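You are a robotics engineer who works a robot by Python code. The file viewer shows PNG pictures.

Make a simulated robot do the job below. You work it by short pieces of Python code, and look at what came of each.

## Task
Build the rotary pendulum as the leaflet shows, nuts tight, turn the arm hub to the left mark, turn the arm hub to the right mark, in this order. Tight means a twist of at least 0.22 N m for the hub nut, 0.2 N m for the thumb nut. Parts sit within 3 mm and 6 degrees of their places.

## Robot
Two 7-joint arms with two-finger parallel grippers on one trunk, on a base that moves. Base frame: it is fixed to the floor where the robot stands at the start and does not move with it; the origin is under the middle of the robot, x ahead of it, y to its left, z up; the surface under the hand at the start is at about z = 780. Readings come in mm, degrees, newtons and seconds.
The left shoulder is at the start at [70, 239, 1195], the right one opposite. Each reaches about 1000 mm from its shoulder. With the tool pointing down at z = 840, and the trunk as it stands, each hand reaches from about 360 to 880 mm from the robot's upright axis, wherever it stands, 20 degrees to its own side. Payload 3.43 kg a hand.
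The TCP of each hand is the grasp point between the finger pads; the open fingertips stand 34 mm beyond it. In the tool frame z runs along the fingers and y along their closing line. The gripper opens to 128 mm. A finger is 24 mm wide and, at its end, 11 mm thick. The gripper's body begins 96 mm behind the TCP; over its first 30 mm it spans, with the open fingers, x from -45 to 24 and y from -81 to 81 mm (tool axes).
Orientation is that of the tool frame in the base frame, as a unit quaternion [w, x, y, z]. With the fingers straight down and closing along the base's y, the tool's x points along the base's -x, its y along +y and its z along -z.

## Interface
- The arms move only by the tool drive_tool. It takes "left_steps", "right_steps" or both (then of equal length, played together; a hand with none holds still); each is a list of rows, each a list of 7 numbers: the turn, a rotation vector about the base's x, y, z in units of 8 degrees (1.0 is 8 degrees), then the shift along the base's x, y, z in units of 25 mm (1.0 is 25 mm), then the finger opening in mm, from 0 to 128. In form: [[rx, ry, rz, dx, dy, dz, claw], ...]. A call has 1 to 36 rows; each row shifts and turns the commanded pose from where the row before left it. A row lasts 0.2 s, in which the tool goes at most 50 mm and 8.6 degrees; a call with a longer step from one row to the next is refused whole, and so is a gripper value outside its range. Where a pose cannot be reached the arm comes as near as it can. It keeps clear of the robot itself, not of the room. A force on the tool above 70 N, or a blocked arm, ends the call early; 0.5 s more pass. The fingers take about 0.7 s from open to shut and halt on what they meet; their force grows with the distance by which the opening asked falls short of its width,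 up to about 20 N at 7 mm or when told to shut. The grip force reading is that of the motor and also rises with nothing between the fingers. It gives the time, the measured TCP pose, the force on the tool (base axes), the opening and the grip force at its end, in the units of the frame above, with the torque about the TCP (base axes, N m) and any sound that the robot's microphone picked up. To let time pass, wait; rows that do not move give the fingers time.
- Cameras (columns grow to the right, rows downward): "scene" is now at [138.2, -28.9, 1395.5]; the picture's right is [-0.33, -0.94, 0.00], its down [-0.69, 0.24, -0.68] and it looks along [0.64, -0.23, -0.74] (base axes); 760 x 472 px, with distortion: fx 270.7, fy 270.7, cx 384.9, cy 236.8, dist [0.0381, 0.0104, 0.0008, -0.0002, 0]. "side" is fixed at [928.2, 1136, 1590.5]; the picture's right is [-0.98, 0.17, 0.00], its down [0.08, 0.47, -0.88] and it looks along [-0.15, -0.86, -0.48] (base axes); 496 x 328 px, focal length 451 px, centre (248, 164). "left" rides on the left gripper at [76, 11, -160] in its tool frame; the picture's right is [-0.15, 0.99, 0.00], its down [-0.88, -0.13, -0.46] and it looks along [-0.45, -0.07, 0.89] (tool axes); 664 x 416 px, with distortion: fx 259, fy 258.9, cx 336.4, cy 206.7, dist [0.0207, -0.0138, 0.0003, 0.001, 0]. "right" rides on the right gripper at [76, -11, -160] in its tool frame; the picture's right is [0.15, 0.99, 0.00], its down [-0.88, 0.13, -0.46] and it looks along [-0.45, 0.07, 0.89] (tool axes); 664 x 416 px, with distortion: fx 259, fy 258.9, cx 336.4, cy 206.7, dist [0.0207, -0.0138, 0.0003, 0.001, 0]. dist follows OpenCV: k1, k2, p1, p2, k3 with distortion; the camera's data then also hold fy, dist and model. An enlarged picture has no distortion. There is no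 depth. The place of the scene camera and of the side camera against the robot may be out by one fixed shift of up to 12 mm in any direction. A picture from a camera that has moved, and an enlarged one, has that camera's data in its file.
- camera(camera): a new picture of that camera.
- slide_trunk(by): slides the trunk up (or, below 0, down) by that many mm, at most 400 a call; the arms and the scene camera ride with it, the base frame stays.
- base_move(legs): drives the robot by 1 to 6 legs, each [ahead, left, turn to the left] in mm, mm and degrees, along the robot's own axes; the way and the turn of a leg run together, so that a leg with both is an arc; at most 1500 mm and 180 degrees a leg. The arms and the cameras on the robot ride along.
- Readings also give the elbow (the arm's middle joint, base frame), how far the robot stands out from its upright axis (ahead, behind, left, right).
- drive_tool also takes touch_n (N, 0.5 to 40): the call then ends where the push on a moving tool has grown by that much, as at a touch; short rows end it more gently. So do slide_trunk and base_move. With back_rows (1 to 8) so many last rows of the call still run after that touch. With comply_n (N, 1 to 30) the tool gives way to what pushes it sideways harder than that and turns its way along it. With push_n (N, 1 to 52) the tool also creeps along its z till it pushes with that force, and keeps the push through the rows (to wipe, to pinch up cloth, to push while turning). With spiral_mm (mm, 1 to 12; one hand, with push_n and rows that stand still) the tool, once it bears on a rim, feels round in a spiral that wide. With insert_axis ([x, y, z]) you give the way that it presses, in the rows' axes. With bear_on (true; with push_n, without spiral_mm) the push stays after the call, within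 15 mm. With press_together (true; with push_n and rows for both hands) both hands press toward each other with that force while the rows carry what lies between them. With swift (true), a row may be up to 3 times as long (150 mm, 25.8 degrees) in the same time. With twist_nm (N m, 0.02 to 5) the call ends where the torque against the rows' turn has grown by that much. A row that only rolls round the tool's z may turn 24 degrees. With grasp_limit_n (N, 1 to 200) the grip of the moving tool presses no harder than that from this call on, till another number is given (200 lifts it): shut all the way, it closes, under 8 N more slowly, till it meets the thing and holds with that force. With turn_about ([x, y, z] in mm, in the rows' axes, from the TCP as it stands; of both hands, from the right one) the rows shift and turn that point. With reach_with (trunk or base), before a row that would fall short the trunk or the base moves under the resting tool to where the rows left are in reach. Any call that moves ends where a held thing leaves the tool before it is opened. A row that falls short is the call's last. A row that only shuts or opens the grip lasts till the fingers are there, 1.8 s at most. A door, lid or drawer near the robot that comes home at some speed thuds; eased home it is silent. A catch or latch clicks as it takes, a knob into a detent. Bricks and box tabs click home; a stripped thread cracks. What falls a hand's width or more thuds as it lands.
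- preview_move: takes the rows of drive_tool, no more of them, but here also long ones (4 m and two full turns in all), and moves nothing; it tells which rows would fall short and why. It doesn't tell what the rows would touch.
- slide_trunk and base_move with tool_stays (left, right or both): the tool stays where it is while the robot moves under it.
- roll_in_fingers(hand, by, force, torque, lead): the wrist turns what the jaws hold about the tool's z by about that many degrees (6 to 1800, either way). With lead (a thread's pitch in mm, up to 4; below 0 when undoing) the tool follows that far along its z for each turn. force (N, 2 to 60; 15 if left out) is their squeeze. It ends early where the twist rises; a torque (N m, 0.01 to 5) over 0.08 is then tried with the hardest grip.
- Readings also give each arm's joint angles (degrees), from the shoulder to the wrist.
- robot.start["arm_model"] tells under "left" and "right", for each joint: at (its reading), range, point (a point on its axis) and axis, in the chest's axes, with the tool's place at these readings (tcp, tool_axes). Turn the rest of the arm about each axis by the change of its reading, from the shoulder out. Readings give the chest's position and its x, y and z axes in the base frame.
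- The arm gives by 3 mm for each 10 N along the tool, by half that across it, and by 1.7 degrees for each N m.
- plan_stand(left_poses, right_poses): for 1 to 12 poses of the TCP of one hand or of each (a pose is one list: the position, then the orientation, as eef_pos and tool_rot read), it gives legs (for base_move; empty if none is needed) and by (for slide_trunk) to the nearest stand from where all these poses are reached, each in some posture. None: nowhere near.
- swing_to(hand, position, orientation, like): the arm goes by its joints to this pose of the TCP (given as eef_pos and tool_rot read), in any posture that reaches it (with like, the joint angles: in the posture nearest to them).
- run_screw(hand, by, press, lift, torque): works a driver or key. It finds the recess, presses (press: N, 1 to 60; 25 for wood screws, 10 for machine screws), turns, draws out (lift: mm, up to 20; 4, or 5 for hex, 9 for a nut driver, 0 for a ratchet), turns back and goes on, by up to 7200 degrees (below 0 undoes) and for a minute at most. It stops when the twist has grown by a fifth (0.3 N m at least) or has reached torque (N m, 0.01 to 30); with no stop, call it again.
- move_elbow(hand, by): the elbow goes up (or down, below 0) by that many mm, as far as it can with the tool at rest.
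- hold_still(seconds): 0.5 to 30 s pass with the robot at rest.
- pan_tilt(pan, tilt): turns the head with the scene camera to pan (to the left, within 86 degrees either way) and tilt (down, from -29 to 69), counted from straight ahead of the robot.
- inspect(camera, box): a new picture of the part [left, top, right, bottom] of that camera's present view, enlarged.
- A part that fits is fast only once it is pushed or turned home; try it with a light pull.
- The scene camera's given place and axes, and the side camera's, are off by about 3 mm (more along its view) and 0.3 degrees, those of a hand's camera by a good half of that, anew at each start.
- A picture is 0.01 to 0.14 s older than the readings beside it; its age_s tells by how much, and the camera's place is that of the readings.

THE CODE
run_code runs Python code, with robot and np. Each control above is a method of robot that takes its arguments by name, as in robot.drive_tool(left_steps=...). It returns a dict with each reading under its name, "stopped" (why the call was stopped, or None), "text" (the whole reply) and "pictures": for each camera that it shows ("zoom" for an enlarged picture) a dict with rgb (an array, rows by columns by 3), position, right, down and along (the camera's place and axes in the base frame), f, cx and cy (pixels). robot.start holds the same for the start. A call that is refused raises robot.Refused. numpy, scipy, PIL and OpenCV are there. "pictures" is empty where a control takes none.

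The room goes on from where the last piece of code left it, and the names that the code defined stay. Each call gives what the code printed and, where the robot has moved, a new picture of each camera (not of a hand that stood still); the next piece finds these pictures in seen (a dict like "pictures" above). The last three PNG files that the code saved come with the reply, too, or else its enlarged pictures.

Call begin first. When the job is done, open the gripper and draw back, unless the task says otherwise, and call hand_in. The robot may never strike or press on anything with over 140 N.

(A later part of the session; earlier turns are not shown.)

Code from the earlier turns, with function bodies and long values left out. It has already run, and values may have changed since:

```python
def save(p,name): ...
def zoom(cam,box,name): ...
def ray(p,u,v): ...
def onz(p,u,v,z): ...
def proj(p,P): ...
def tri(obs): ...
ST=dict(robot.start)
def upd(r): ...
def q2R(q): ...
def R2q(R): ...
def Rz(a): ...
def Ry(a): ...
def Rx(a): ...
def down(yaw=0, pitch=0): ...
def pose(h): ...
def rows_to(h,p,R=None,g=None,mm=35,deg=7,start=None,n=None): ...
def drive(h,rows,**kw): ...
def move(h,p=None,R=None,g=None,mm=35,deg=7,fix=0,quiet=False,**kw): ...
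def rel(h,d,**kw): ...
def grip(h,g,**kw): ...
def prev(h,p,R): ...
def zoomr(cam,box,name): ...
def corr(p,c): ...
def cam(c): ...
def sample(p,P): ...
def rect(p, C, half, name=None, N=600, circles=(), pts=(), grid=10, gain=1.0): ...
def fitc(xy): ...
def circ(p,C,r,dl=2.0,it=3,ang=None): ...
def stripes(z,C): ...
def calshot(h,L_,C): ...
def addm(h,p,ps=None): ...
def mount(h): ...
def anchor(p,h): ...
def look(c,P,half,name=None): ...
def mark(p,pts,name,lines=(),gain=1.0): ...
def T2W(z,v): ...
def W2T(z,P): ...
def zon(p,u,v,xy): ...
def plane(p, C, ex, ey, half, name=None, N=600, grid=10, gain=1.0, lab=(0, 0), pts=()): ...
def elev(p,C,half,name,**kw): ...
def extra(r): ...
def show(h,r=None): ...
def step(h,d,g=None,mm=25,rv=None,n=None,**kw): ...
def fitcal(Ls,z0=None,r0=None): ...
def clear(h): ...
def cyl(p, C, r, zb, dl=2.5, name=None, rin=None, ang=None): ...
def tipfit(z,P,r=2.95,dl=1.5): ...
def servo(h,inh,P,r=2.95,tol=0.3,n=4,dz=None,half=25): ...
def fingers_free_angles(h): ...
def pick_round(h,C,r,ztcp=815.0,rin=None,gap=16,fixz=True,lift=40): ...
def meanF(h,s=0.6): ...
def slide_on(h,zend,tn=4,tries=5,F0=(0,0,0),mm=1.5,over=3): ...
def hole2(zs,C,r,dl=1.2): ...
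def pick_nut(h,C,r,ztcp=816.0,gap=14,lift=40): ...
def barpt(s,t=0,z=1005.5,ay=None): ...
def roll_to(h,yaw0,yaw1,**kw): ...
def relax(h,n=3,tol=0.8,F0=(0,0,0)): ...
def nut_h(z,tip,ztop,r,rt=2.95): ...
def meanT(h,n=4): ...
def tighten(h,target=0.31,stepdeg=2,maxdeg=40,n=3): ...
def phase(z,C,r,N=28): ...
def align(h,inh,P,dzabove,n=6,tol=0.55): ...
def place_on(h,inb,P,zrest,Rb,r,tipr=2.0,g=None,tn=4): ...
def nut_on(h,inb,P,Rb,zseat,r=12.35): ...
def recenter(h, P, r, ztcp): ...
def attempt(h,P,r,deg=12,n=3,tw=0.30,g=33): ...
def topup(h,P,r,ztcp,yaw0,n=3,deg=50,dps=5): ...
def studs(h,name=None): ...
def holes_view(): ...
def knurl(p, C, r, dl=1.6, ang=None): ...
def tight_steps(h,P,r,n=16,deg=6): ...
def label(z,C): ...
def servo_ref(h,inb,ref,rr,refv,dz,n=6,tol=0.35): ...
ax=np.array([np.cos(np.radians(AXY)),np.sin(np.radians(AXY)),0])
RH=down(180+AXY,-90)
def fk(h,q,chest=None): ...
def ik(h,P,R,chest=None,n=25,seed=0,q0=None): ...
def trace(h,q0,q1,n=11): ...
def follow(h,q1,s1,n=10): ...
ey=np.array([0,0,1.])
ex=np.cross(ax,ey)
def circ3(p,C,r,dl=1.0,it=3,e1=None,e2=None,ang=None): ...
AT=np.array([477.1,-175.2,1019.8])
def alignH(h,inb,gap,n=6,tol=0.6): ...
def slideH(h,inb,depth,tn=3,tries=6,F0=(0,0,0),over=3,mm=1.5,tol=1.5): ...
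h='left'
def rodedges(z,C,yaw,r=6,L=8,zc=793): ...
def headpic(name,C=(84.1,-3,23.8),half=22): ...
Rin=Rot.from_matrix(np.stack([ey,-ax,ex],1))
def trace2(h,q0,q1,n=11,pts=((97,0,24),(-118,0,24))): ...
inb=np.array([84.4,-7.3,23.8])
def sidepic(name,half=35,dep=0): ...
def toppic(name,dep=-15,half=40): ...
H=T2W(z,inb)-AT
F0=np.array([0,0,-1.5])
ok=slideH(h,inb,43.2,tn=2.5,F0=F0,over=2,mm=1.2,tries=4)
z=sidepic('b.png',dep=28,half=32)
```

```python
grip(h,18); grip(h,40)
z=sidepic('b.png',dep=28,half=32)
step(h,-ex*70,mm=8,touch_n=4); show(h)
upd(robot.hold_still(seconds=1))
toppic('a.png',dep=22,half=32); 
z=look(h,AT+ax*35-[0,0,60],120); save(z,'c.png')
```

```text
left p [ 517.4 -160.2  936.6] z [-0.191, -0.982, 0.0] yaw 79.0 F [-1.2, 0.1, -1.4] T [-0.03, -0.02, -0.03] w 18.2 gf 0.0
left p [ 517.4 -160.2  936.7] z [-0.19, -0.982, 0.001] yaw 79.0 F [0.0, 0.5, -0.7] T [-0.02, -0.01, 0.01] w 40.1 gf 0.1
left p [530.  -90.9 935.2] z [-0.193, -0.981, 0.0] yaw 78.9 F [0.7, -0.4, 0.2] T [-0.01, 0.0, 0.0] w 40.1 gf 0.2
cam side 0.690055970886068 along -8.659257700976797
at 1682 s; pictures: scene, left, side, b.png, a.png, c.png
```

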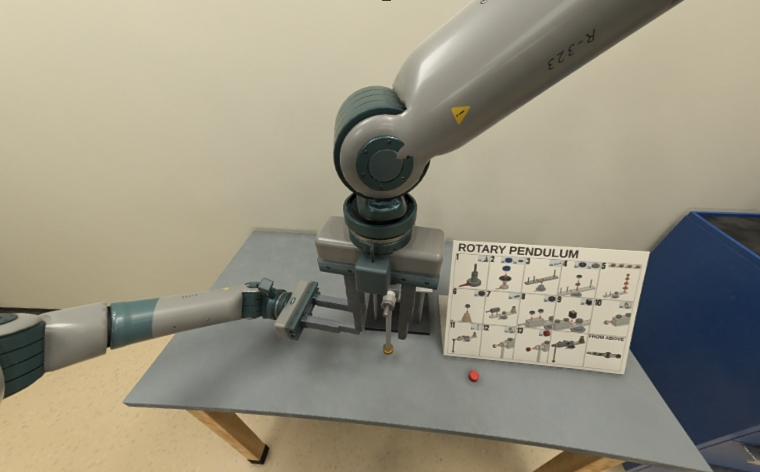

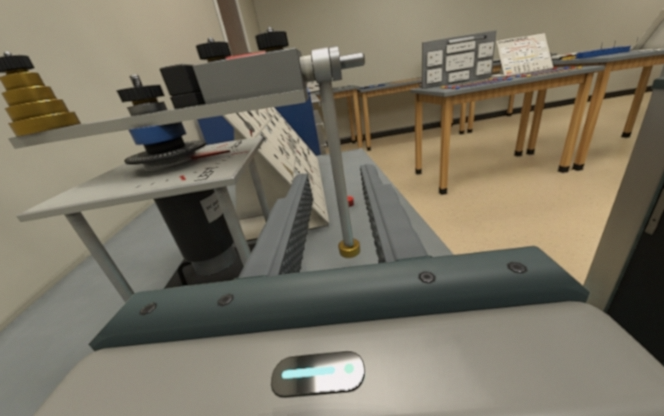

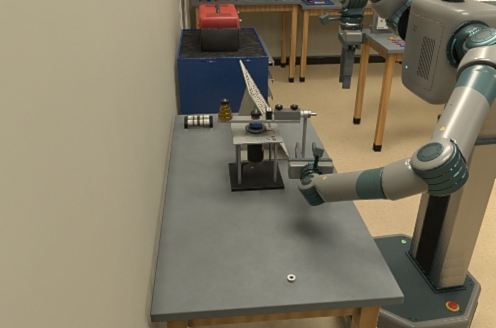

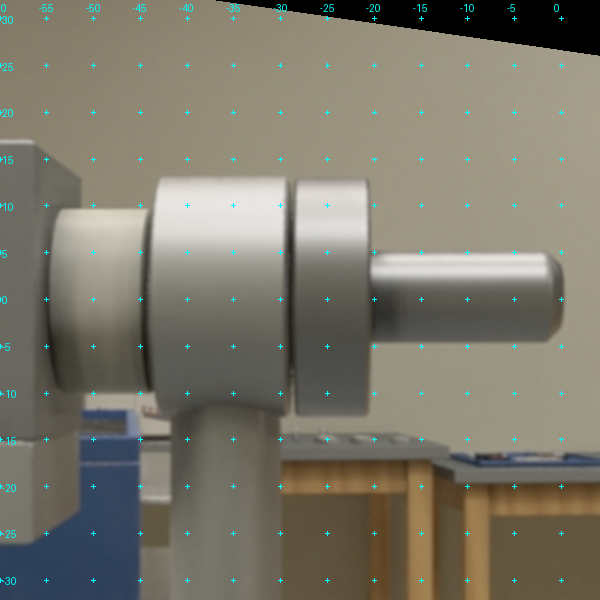

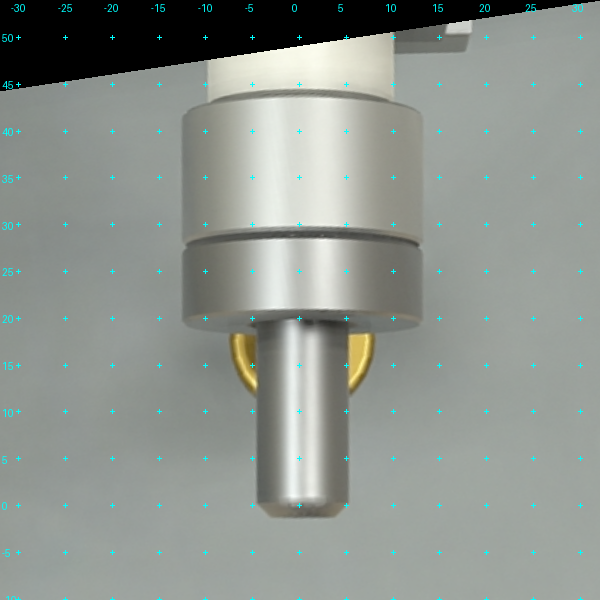

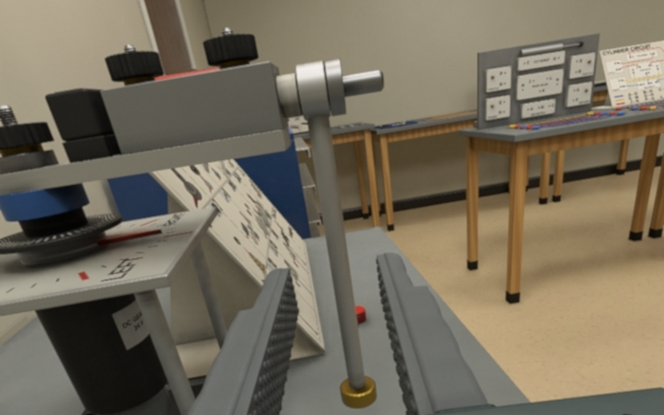

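```python
move('right',[440,-420,1150],down(180),mm=25)
move(h,[535,-20,960],Rin,mm=20)
move(h,[520,60,1100],Rin,mm=25)
q0=np.array(ST['left_joint angles']); print(q0)
qd=np.array([100.2,61.4,-100.8,102.8,93.9,-87.1,-131.2])
trace2(h,q0,qd,pts=((0,0,34),))
rows=follow(h,qd,1.0,n=16); print(len(rows))
print(robot.preview_move(left_steps=rows[:36])['text'])
```

```text
right p [ 440.3 -420.9 1150.3] z [-0.002, -0.004, -1.0] yaw 179.7 F [0.3, 1.0, 0.3] T [-0.01, 0.02, 0.0] w 50.5 gf 0.0
left p [535.5 -18.7 962.4] z [-0.2, -0.98, -0.001] yaw 78.5 F [1.2, -0.1, 0.3] T [0.04, 0.02, -0.02] w 40.1 gf 0.1
left p [ 520.4   60.4 1099. ] z [-0.195, -0.981, -0.005] yaw 78.7 F [0.6, 0.2, -0.4] T [0.02, 0.0, 0.03] w 40.1 gf 0.1
[  74.3   66.5  -94.7   98.7   -2.4   68.4 -109.5]
0.0 tcp [ 516.   61. 1101.] z [-0.2  -0.98 -0.  ] ends [[509.0, 28.0, 1101.0]] elbow [ 279.  444. 1210.]
0.1 tcp [ 590.   51. 1128.] z [ 0.09 -1.    0.04] ends [[593.0, 17.0, 1130.0]] elbow [ 285.  442. 1217.]
0.2 tcp [ 660.   60. 1147.] z [ 0.36 -0.93  0.04] ends [[672.0, 28.0, 1148.0]] elbow [ 290.  440. 1225.]
0.3 tcp [ 718.   82. 1153.] z [ 0.59 -0.81 -0.01] ends [[738.0, 54.0, 1152.0]] elbow [ 295.  438. 1234.]
0.4 tcp [ 760.  112. 1145.] z [ 0.75 -0.65 -0.13] ends [[785.0, 90.0, 1140.0]] elbow [ 300.  437. 1243.]
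0.5 tcp [ 782.  145. 1125.] z [ 0.82 -0.49 -0.29] ends [[810.0, 128.0, 1115.0]] elbow [ 304.  435. 1252.]
0.6 tcp [ 781.  174. 1098.] z [ 0.81 -0.34 -0.48] ends [[809.0, 163.0, 1082.0]] elbow [ 307.  433. 1261.]
0.7 tcp [ 759.  197. 1071.] z [ 0.7  -0.22 -0.68] ends [[783.0, 190.0, 1048.0]] elbow [ 311.  431. 1271.]
0.8 tcp [ 717.  213. 1051.] z [ 0.52 -0.12 -0.84] ends [[734.0, 209.0, 1022.0]] elbow [ 313.  429. 1281.]
0.9 tcp [ 660.  223. 1043.] z [ 0.28 -0.05 -0.96] ends [[669.0, 221.0, 1010.0]] elbow [ 316.  427. 1291.]
1.0 tcp [ 595.  231. 1052.] z [ 0.01  0.   -1.  ] ends [[595.0, 231.0, 1018.0]] elbow [ 317.  425. 1302.]
37
every row is in reach
at 1689 s; pictures: scene, right, left, side
```

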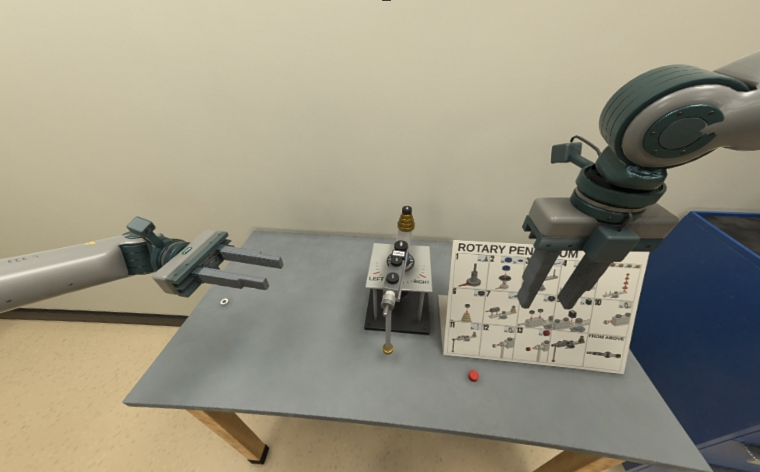

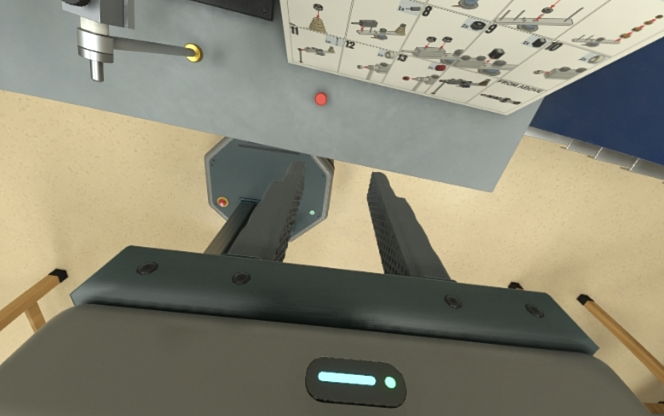

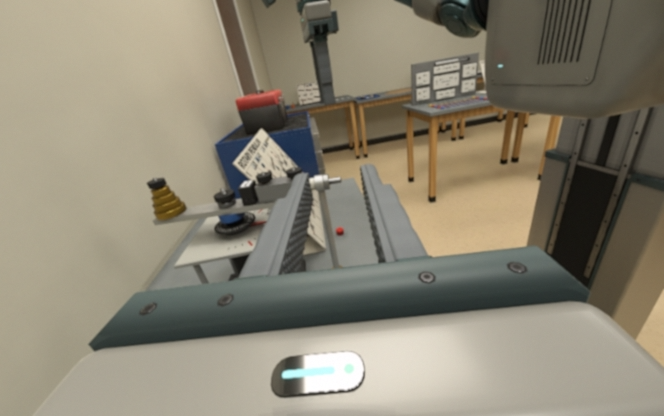

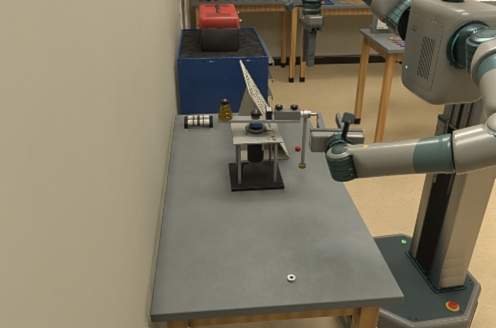

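```python
drive(h,rows); show(h); print(ST['left_joint angles'])
prev(h,[677.4,308.5,815],down(200))
move(h,[677.4,308.5,870],down(200),g=50,mm=20); print(ST['left_joint angles'])
z=look(h,[677.4,308.5,789.5],30,'a.png'); print(circ(z,[677.4,308.5,789.5],9.9,2.5))
```

```text
left p [ 599.5  229.4 1048.5] z [0.006, 0.0, -1.0] yaw -171.9 F [0.0, 0.1, 0.2] T [-0.01, -0.01, -0.03] w 40.1 gf 0.0
[116.3, 58.1, -124.1, 102.9, 100.5, -75.9, -132.3]
every row is in reach
left p [675.6 308.1 870.6] z [-0.004, 0.009, -1.0] yaw -160.0 F [-0.5, 0.3, 0.1] T [-0.01, -0.01, 0.01] w 50.4 gf 0.0
[92.3, 51.0, -121.5, 73.9, 100.0, -62.3, -139.9]
(array([678.62, 307.82, 789.5 ]), 9.93, 0.008)
at 1700 s; pictures: scene, left, side, a.png
```

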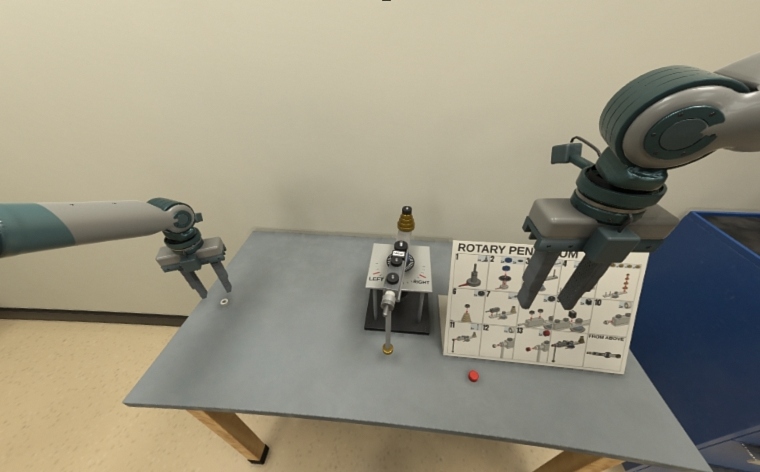

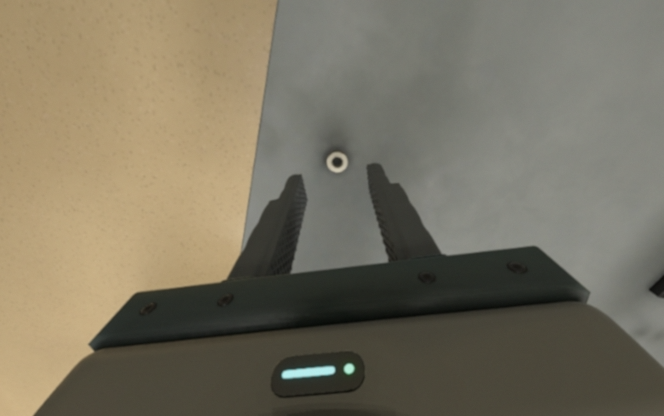

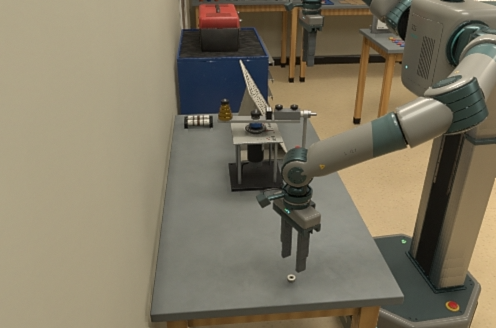

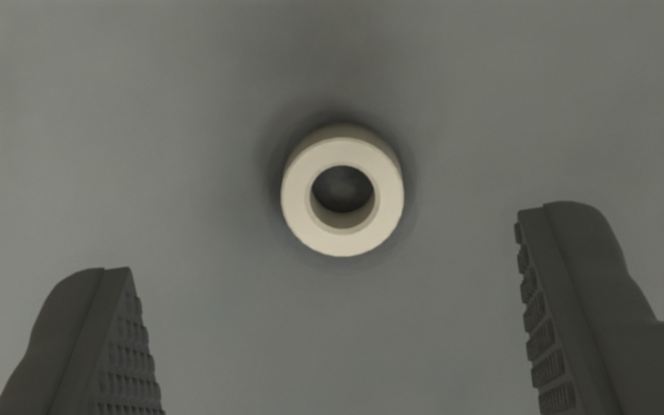

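```python
inh=pick_round(h,[678.6,307.8,789.5],9.9,ztcp=815.3,gap=14); print(inh)
p,R=pose(h); z=look(h,p+R.apply(inh),25,'a.png')
```

```text
seen [678.62 307.84 789.5 ] 9.93 0.009 tcp [676.17 307.68 870.34]
  seen [678.5  307.89 789.5 ] 9.92 0.008 tcp [679.05 308.11 839.16]
  seen [678.6  307.76 789.5 ] 9.88 0.025 tcp [678.25 307.73 820.87]
left p [678.8 307.9 815.7] z [-0.001, 0.006, -1.0] yaw -160.0 F [0.1, -0.2, -1.1] T [0.01, 0.02, 0.02] w 33.2 gf 0.0
left p [678.9 307.9 815.8] z [-0.001, 0.006, -1.0] yaw -160.1 F [0.1, 0.7, 0.3] T [0.0, -0.02, -0.04] w 18.9 gf 20.5
  held [678.55 307.77 789.5 ] 9.89 0.058 inh [-0.4   0.04 26.07]
[-0.4   0.04 26.07]
at 1706 s; pictures: scene, left, side, z0.png, a.png
```

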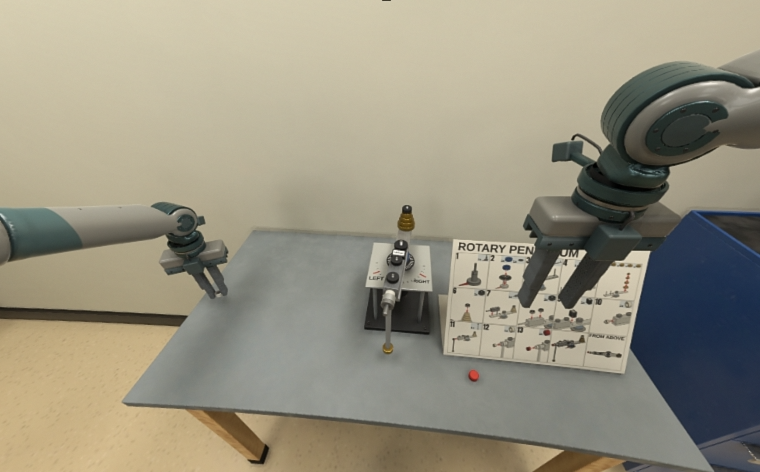

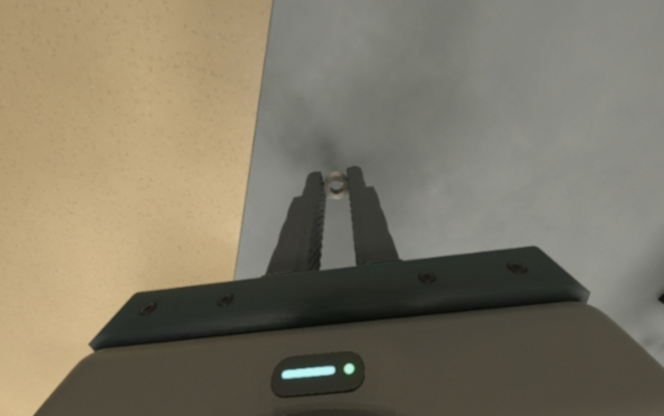

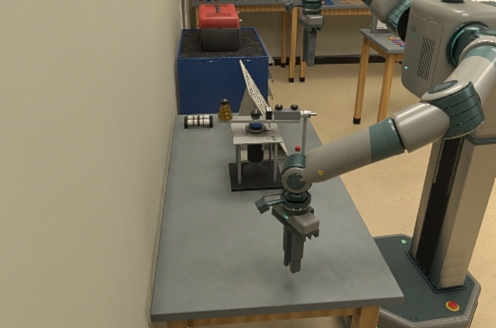

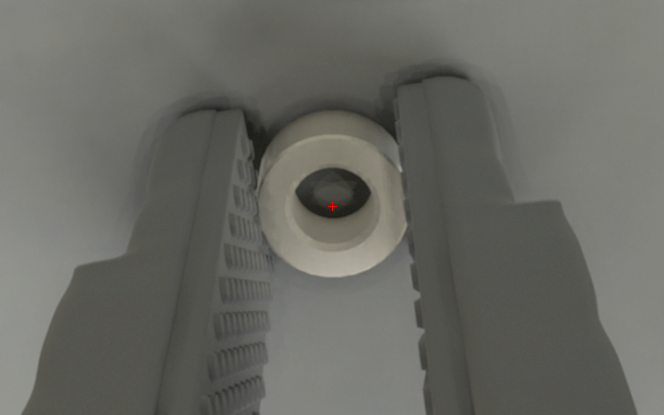

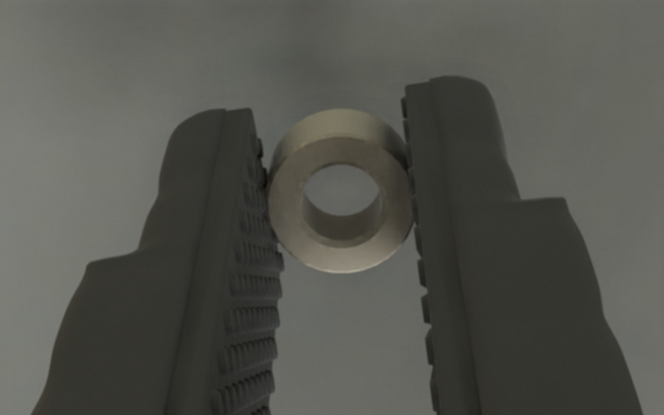

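```python
inb=inh+[0,0,9.5]
move(h,[675,178,960],down(185),mm=20); print(ST['left_joint angles'])
r=upd(robot.base_move(legs=[[-225,-80,0]])); extra(r); print(ST['robot x, y, heading']); show(h)
p,R=pose(h); A=np.array([390,-40,1020.]); Bp=AT-ax*45-RH.apply(inb); print(Bp)
rows=rows_to(h,A,RH,mm=60,deg=10)+rows_to(h,Bp,RH,mm=60,start=(A,RH))+rows_to(h,Bp+ax*68,RH,mm=60,start=(Bp,RH))
print(robot.preview_move(left_steps=rows)['text'])
```

```text
left p [674.  179.3 961.3] z [-0.002, -0.0, -1.0] yaw -175.1 F [0.5, -1.1, 0.6] T [-0.01, -0.03, -0.03] w 18.9 gf 19.5
[101.2, 45.9, -119.6, 88.3, 98.8, -68.9, -136.5]
[-205.6, -255.4, -0.3]
left p [451.2  98.  961. ] z [0.002, 0.0, -1.0] yaw -175.4 F [0.0, -0.8, 0.3] T [-0.02, 0.01, -0.01] w 18.9 gf 19.3
[ 398.08 -159.44 1020.2 ]
every row is in reach
at 1711 s; pictures: scene, right, left, side
```

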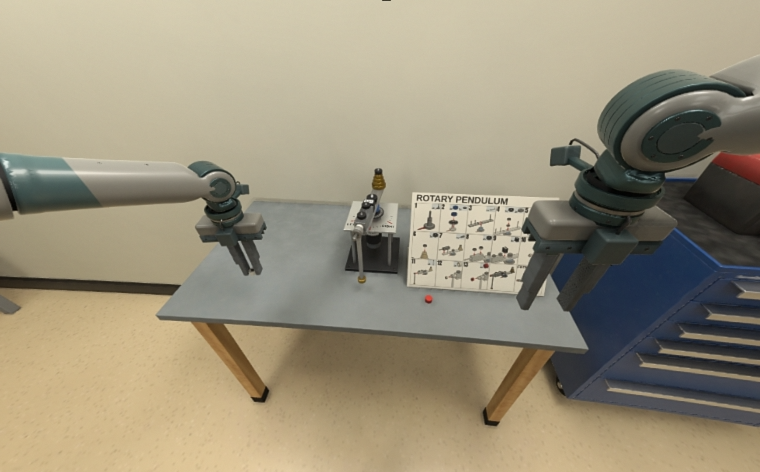

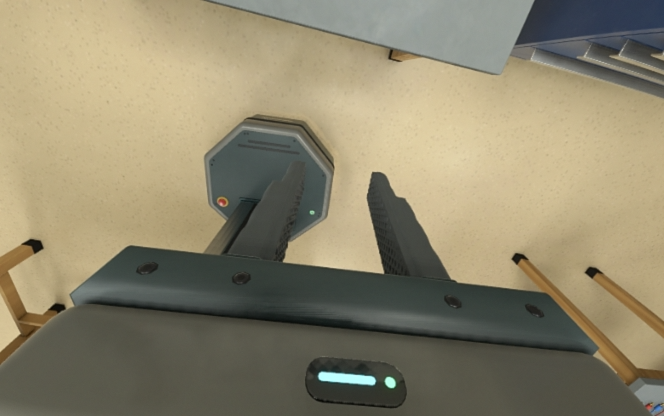

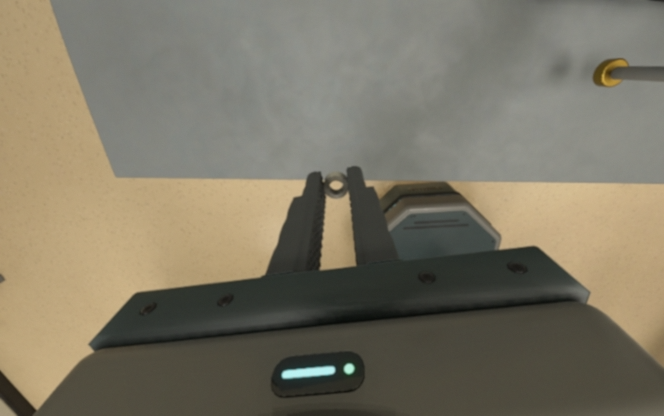

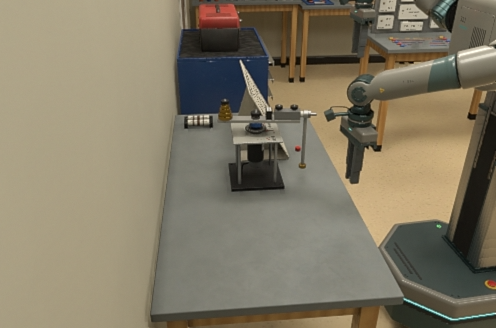

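```python
move(h,A,RH,mm=20,deg=5)
move(h,Bp,RH,mm=15); print(ST['left_joint angles'])
z=alignH(h,inb,15)
plane(z,AT,ex,ey,25,'a.png',grid=5,gain=1.3)
Cs,rs,e=circ3(z,T2W(z,inh),9.9,1.0); print('spacer in tool',W2T(z,Cs),rs,e)
zs=look('side',AT,60); plane(zs,AT,-ax,ey,45,'b.png',grid=5,gain=1.3)
zc=look('scene',AT,60); plane(zc,AT,ex,ax,45,'c.png',grid=5,gain=1.3)
```

```text
left p [ 390.9  -41.5 1019.5] z [0.981, -0.196, -0.001] yaw 168.7 F [0.6, -1.0, -0.7] T [-0.01, 0.04, -0.02] w 18.9 gf 19.8
left p [ 396.7 -159.9 1020.4] z [0.98, -0.198, 0.004] yaw 168.6 F [-0.1, 0.3, 0.1] T [-0.03, -0.01, 0.01] w 18.9 gf 19.7
[68.0, 36.2, -111.0, 129.4, -36.7, -89.8, -77.3]
  align along 31.8 side -0.70 up 0.05
  align along 1.9 side -0.29 up 0.12
  align along 1.6 side 1.55 up -0.80
  align along 0.3 side -0.11 up 0.33
spacer in tool [-0.71 -0.03 26.07] 9.64 0.054
at 1719 s; pictures: scene, left, side, a.png, b.png, c.png
```

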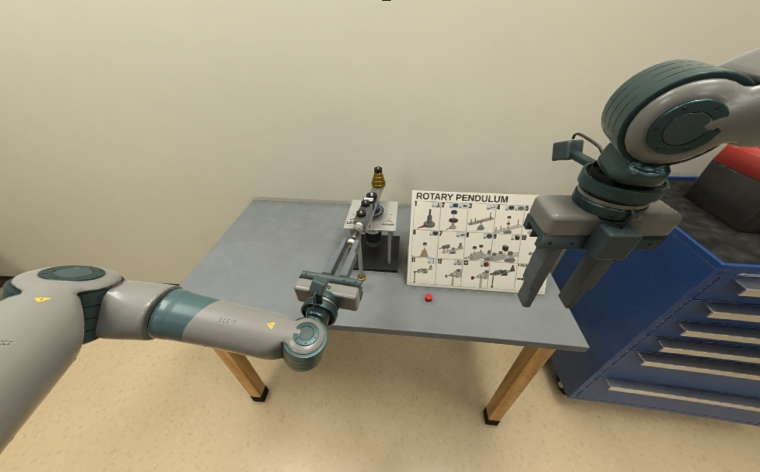

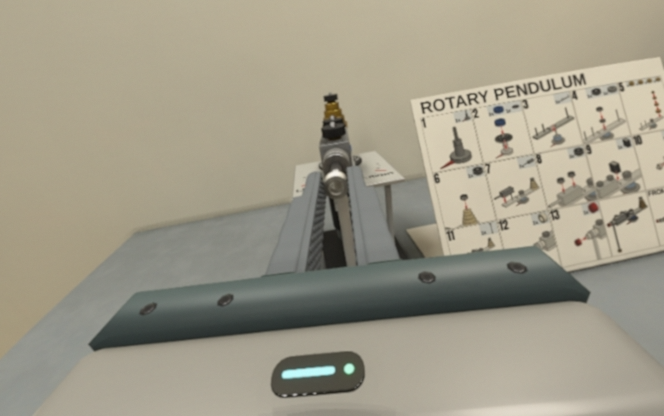

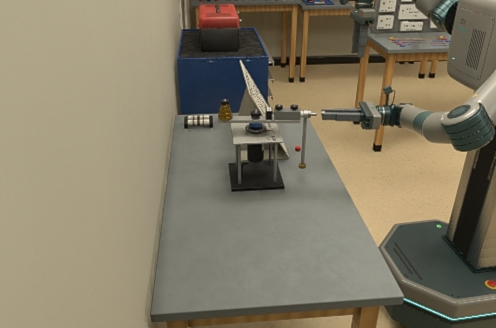

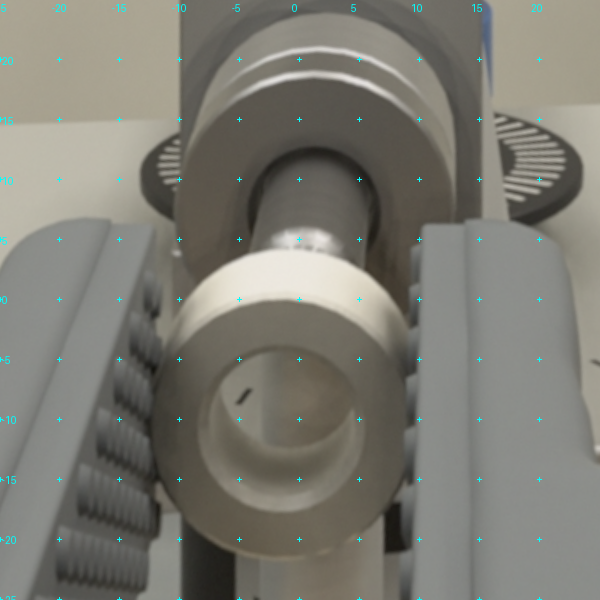

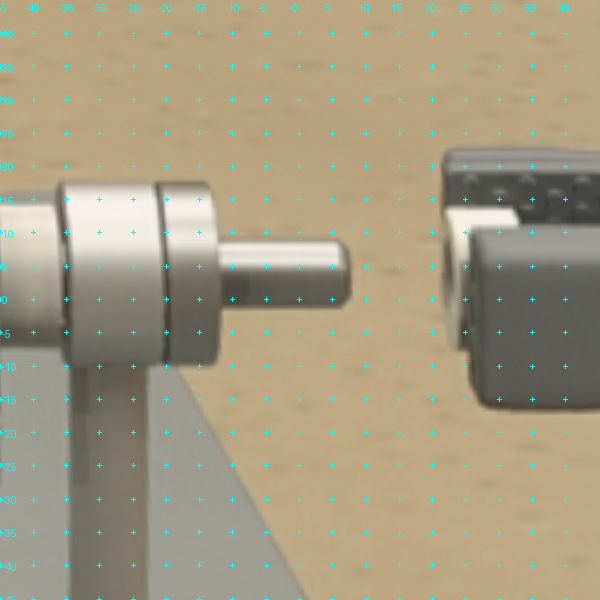

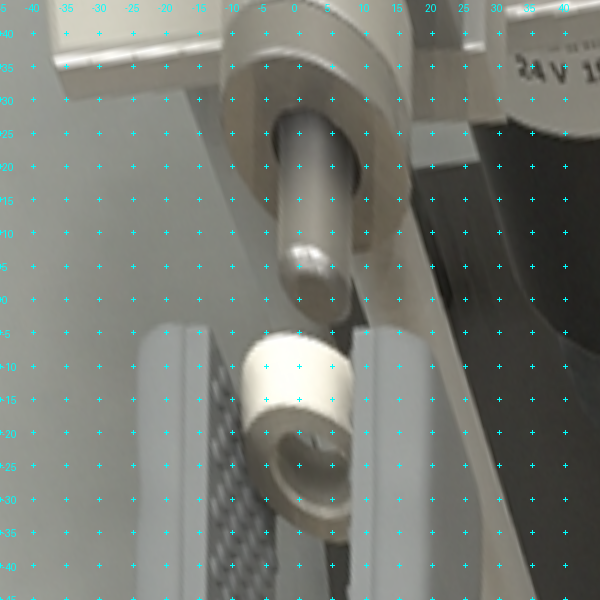

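```python
inb=np.array([-0.7,0.0,35.6]); AT0=AT.copy(); AT=AT0+ex*0.4
z=alignH(h,inb,3)
F0=meanF(h,1.0); print(F0)
ok=slideH(h,inb,20.5,tn=2.5,F0=F0,over=2,mm=1.0,tries=5); print(ok); show(h)
z=look(h,AT+ax*15,35,'a.png')
zs=look('side',AT+ax*20,60); plane(zs,AT+ax*20,-ax,ey,45,'b.png',grid=5,gain=1.3)
```

```text
align along 12.3 side 0.32 up 0.64
  align along 0.3 side 0.75 up -0.82
  align along 1.6 side -0.65 up 0.11
  align along 0.2 side -0.69 up 0.86
  align along -0.6 side -0.19 up 0.15
[ 0.37 -0.24  0.  ]
  depth 20.1 side 0.1 up 0.3 F along -0.2 side 0.1 up 0.1
True
left p [ 461.8 -172.6 1020.7] z [0.98, -0.197, 0.004] yaw 168.6 F [-0.8, -0.6, -0.1] T [-0.02, -0.03, -0.02] w 18.9 gf 20.0
at 1729 s; pictures: scene, left, side, a.png, b.png
```

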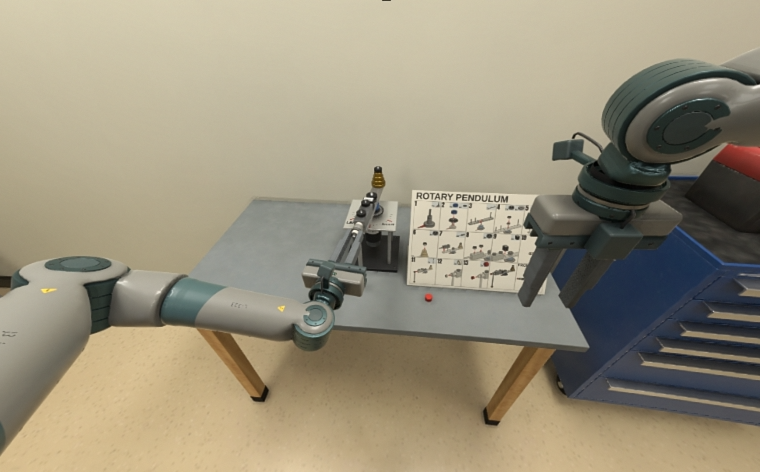

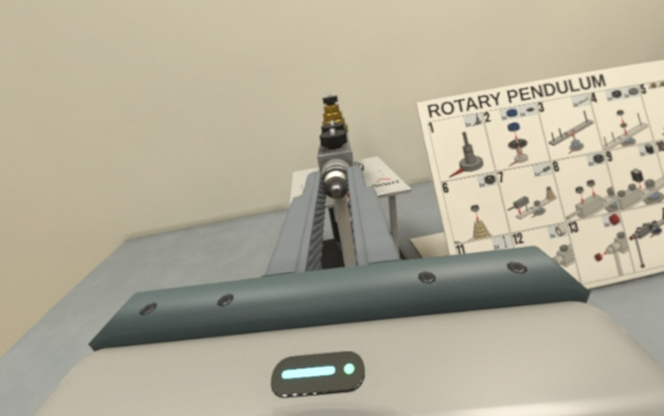

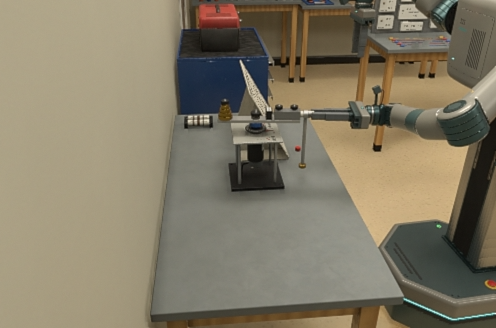

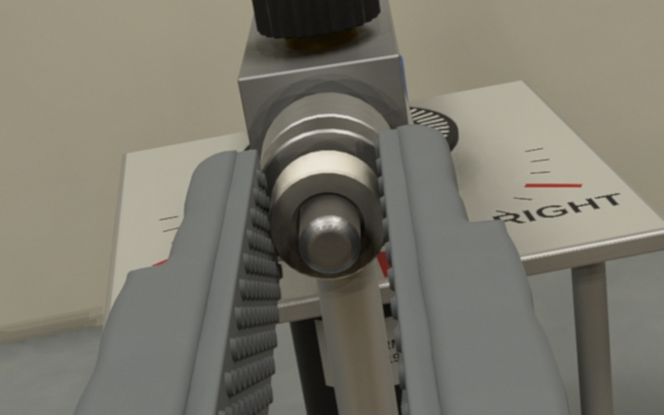

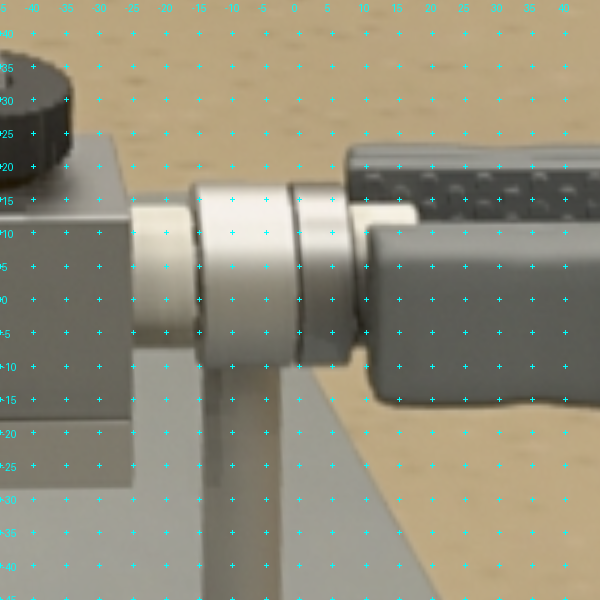

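```python
r=step(h,ax*3,mm=0.5,touch_n=2.5); F=meanF(h); p,R=pose(h); print('depth',(p+R.apply(inb)-AT)@ax,'F',F@ax,F@ex,F[2])
if F@ax<-2: step(h,-ax*0.4); print(meanF(h)@ax)
grip(h,24); grip(h,36)
step(h,-ax*60,mm=6); show(h)
z=look(h,AT+ax*15,35,'a.png')
zs=look('side',AT+ax*20,60); plane(zs,AT+ax*20,-ax,ey,45,'b.png',grid=5,gain=1.3)
```

```text
>> stopped in row 4 (left hand): the force on the tool changed by as much as was asked; the commanded pose now lies on the row's line, as far along as the tool got
depth 19.7539735608753 F -1.0567104958798428 -0.3403864390621001 -0.1
left p [ 461.4 -173.4 1020.3] z [0.981, -0.194, 0.003] yaw 168.8 F [-0.1, 0.5, 0.4] T [0.02, 0.01, -0.02] w 24.2 gf 0.1
left p [ 461.4 -173.8 1020.4] z [0.98, -0.198, 0.001] yaw 168.6 F [-0.6, 0.2, 0.5] T [0.0, 0.04, 0.02] w 36.2 gf 0.0
left p [ 401.9 -160.7 1019.6] z [0.98, -0.2, 0.001] yaw 168.5 F [-0.2, 0.1, 0.3] T [-0.01, -0.01, 0.01] w 36.2 gf 0.0
at 1735 s; pictures: scene, left, side, a.png, b.png
```

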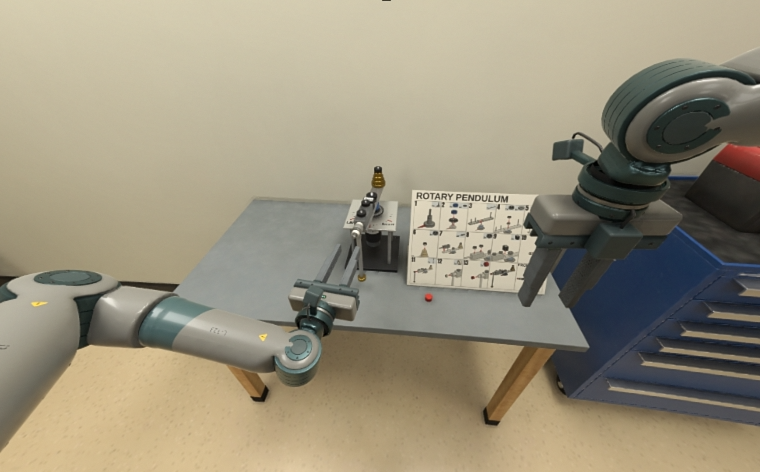

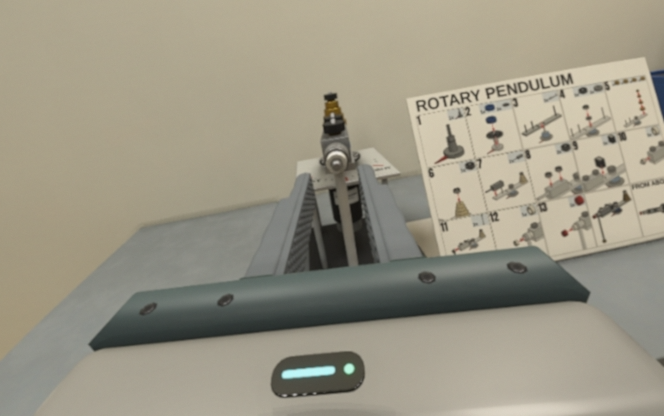

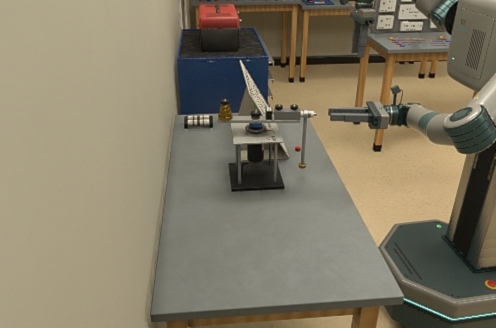

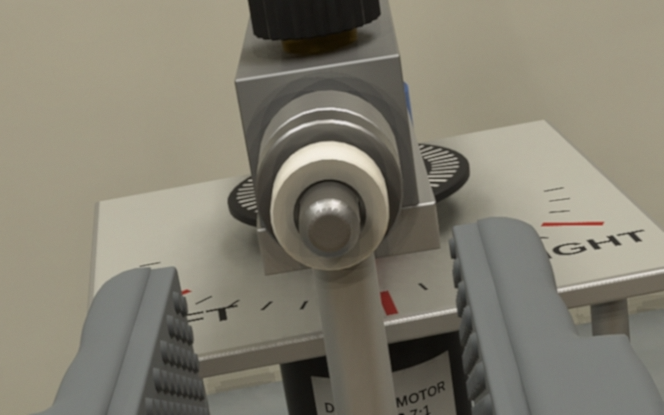

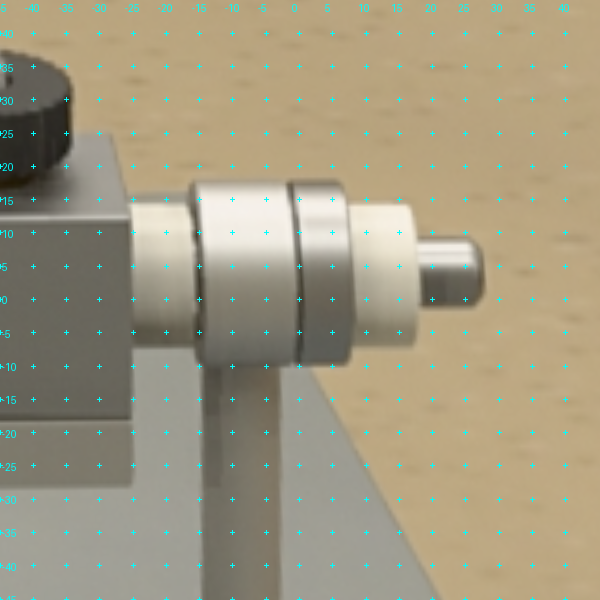

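```python
move('left',[390,-20,1020],RH,mm=20)
move('left',[450,150,1000],down(185),mm=25,deg=6)
print(ST['right_joint angles'])
print('pick'); ik('right',np.array([467,-390,816.]),down(180),n=12)
print('level'); ik('right',AT-ax*30,RH,n=25)
print('level cam below'); ik('right',AT-ax*30,RH*Rz(180),n=15);
```

```text
left p [ 391.4  -19.4 1021.3] z [0.982, -0.19, -0.0] yaw 169.0 F [-1.5, 0.0, 0.8] T [0.0, 0.01, 0.0] w 36.2 gf 0.0
left p [ 448.9  151.7 1001.1] z [0.0, -0.002, -1.0] yaw -175.2 F [-0.4, 0.2, -0.5] T [0.01, -0.04, 0.0] w 36.2 gf 0.1
[135.7, 49.4, -122.8, 133.8, -66.3, 74.8, 73.1]
pick
[75.0, 23.0, -98.0, 75.0, -100.0, 73.0, 55.0] margin 42 elbow [ 256. -633. 1154.]
[73.0, 23.0, -94.0, 75.0, 77.0, -76.0, -126.0] margin 39 elbow [ 252. -635. 1142.]
[66.0, 23.0, -81.0, 75.0, -111.0, 84.0, 52.0] margin 31 elbow [ 237. -633. 1101.]
[42.0, 6.0, -28.0, 75.0, 24.0, -110.0, -153.0] margin 5 elbow [ 170. -526.  963.]
[39.0, -22.0, 17.0, 75.0, -29.0, -109.0, 170.0] margin 1 elbow [ 142. -348.  970.]
[39.0, -22.0, 18.0, 75.0, 150.0, 108.0, -11.0] margin 1 elbow [ 142. -343.  973.]
level
[28.0, -8.0, -58.0, 95.0, -62.0, -79.0, -116.0] margin 15 elbow [  78. -409.  901.]
[28.0, -8.0, -58.0, 95.0, 117.0, 79.0, 64.0] margin 15 elbow [  77. -407.  900.]
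level cam below
[35.0, -5.0, -66.0, 95.0, -57.0, -87.0, 68.0] margin 18 elbow [ 116. -431.  921.]
[25.0, -10.0, -55.0, 95.0, 115.0, 75.0, -118.0] margin 13 elbow [  58. -395.  893.]
[24.0, -11.0, -53.0, 95.0, -67.0, -73.0, 61.0] margin 12 elbow [  49. -387.  890.]
[94.0, -17.0, -136.0, 95.0, -156.0, 111.0, -39.0] margin 4 elbow [ 268. -351. 1265.]
at 1741 s; pictures: scene, left, side
```

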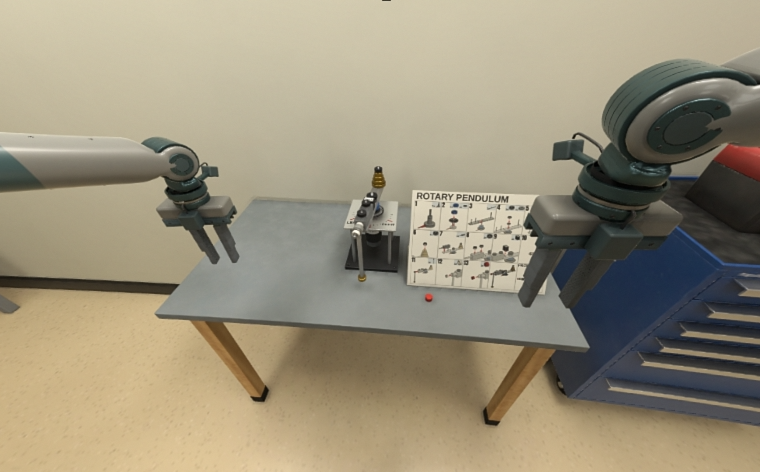

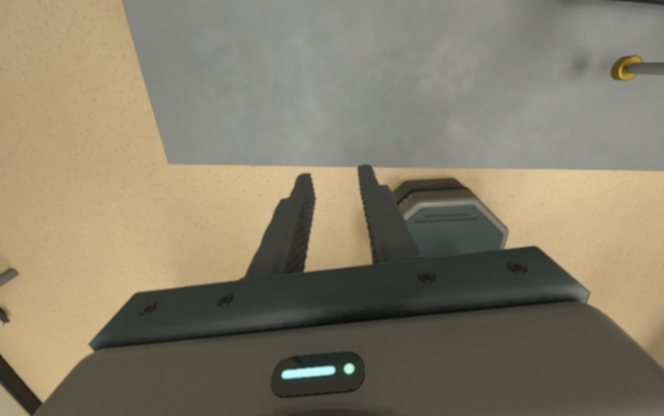

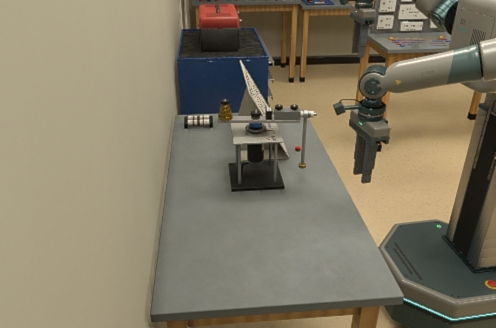

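```python
h='left'
move('left',[380,100,1100],down(185),mm=25)
move('right',[200,-560,1230],down(180),mm=25)
r=upd(robot.base_move(legs=[[20,-245,0]])); extra(r); print(ST['robot x, y, heading']); show(h)
p,R=pose(h); A=np.array([420,-390,1080.]); 
rows=rows_to(h,A,down(180),mm=60,deg=10)+rows_to(h,[467,-390,816],down(180),mm=60,start=(A,down(180)))
print(robot.preview_move(left_steps=rows)['text'])
ik(h,np.array([467,-390,816.]),down(180),n=1,q0=ST['left_joint angles']);
```

```text
left p [ 380.8   99.5 1100.7] z [0.002, 0.0, -1.0] yaw -174.8 F [0.3, 0.3, -0.8] T [-0.01, -0.02, 0.02] w 36.2 gf 0.0
right p [ 199.8 -559.8 1228.8] z [0.0, 0.002, -1.0] yaw 179.9 F [-0.1, -0.6, 0.3] T [0.0, -0.01, 0.02] w 50.5 gf 0.2
[-186.4, -504.9, -0.3]
left p [ 400.8 -148.5 1100. ] z [0.0, -0.002, -1.0] yaw -175.0 F [-0.4, 0.2, 0.6] T [0.0, 0.0, 0.0] w 36.2 gf 0.1
every row is in reach
[80.0, 22.0, -107.0, 79.0, 84.0, -68.0, -120.0] margin 40 elbow [ 285. -136. 1181.]
at 1746 s; pictures: scene, right, left, side
```

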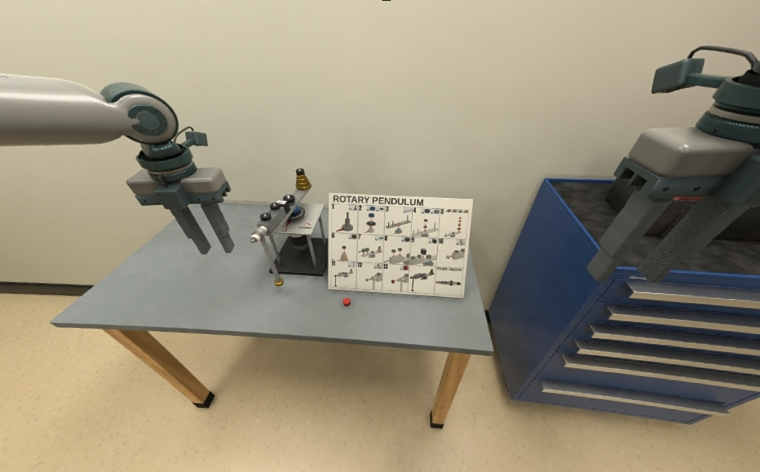

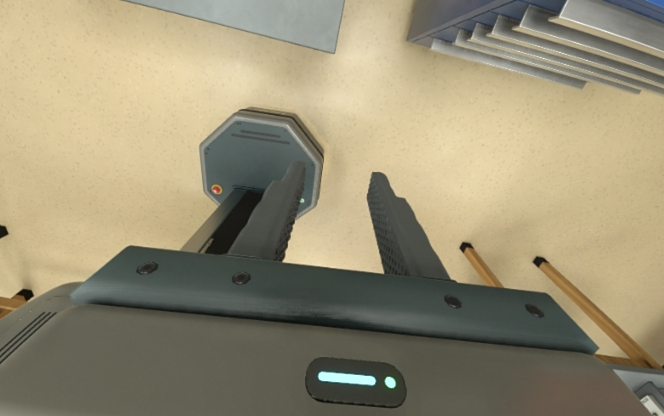

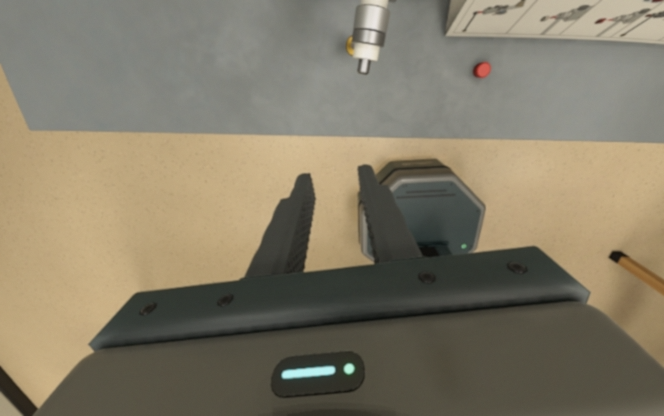

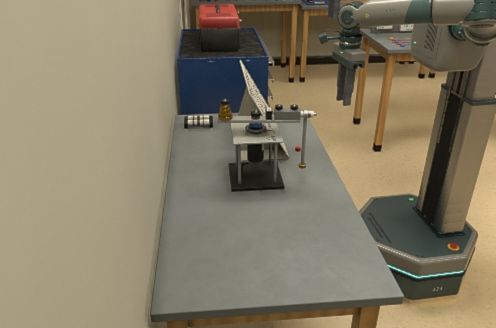

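```python
move(h,[410,-390,1090],down(195),g=50,mm=25)
move(h,[440,-390,900],down(195),mm=20); print(ST['left_joint angles'],ST['left_elbow'])
za=look(h,[467,-390,792],35); rect(za,[467,-390,794],25,'a.png',grid=5,gain=1.3); save(za,'b.png')
zs=look('scene',[467,-390,790],40); save(zs,'c.png')
```

```text
left p [ 407.6 -391.5 1088.8] z [0.003, 0.004, -1.0] yaw -164.9 F [-0.1, 1.1, 0.4] T [0.0, -0.01, 0.02] w 50.1 gf 0.3
left p [ 439.9 -388.6  900.5] z [0.002, -0.002, -1.0] yaw -164.9 F [-0.2, -0.3, 0.2] T [0.02, 0.03, 0.0] w 50.1 gf 0.0
[99.3, 21.7, -124.4, 92.8, 98.3, -58.8, -98.5] [290.1, -134.3, 1309.6]
at 1752 s; pictures: scene, left, side, a.png, b.png, c.png
```

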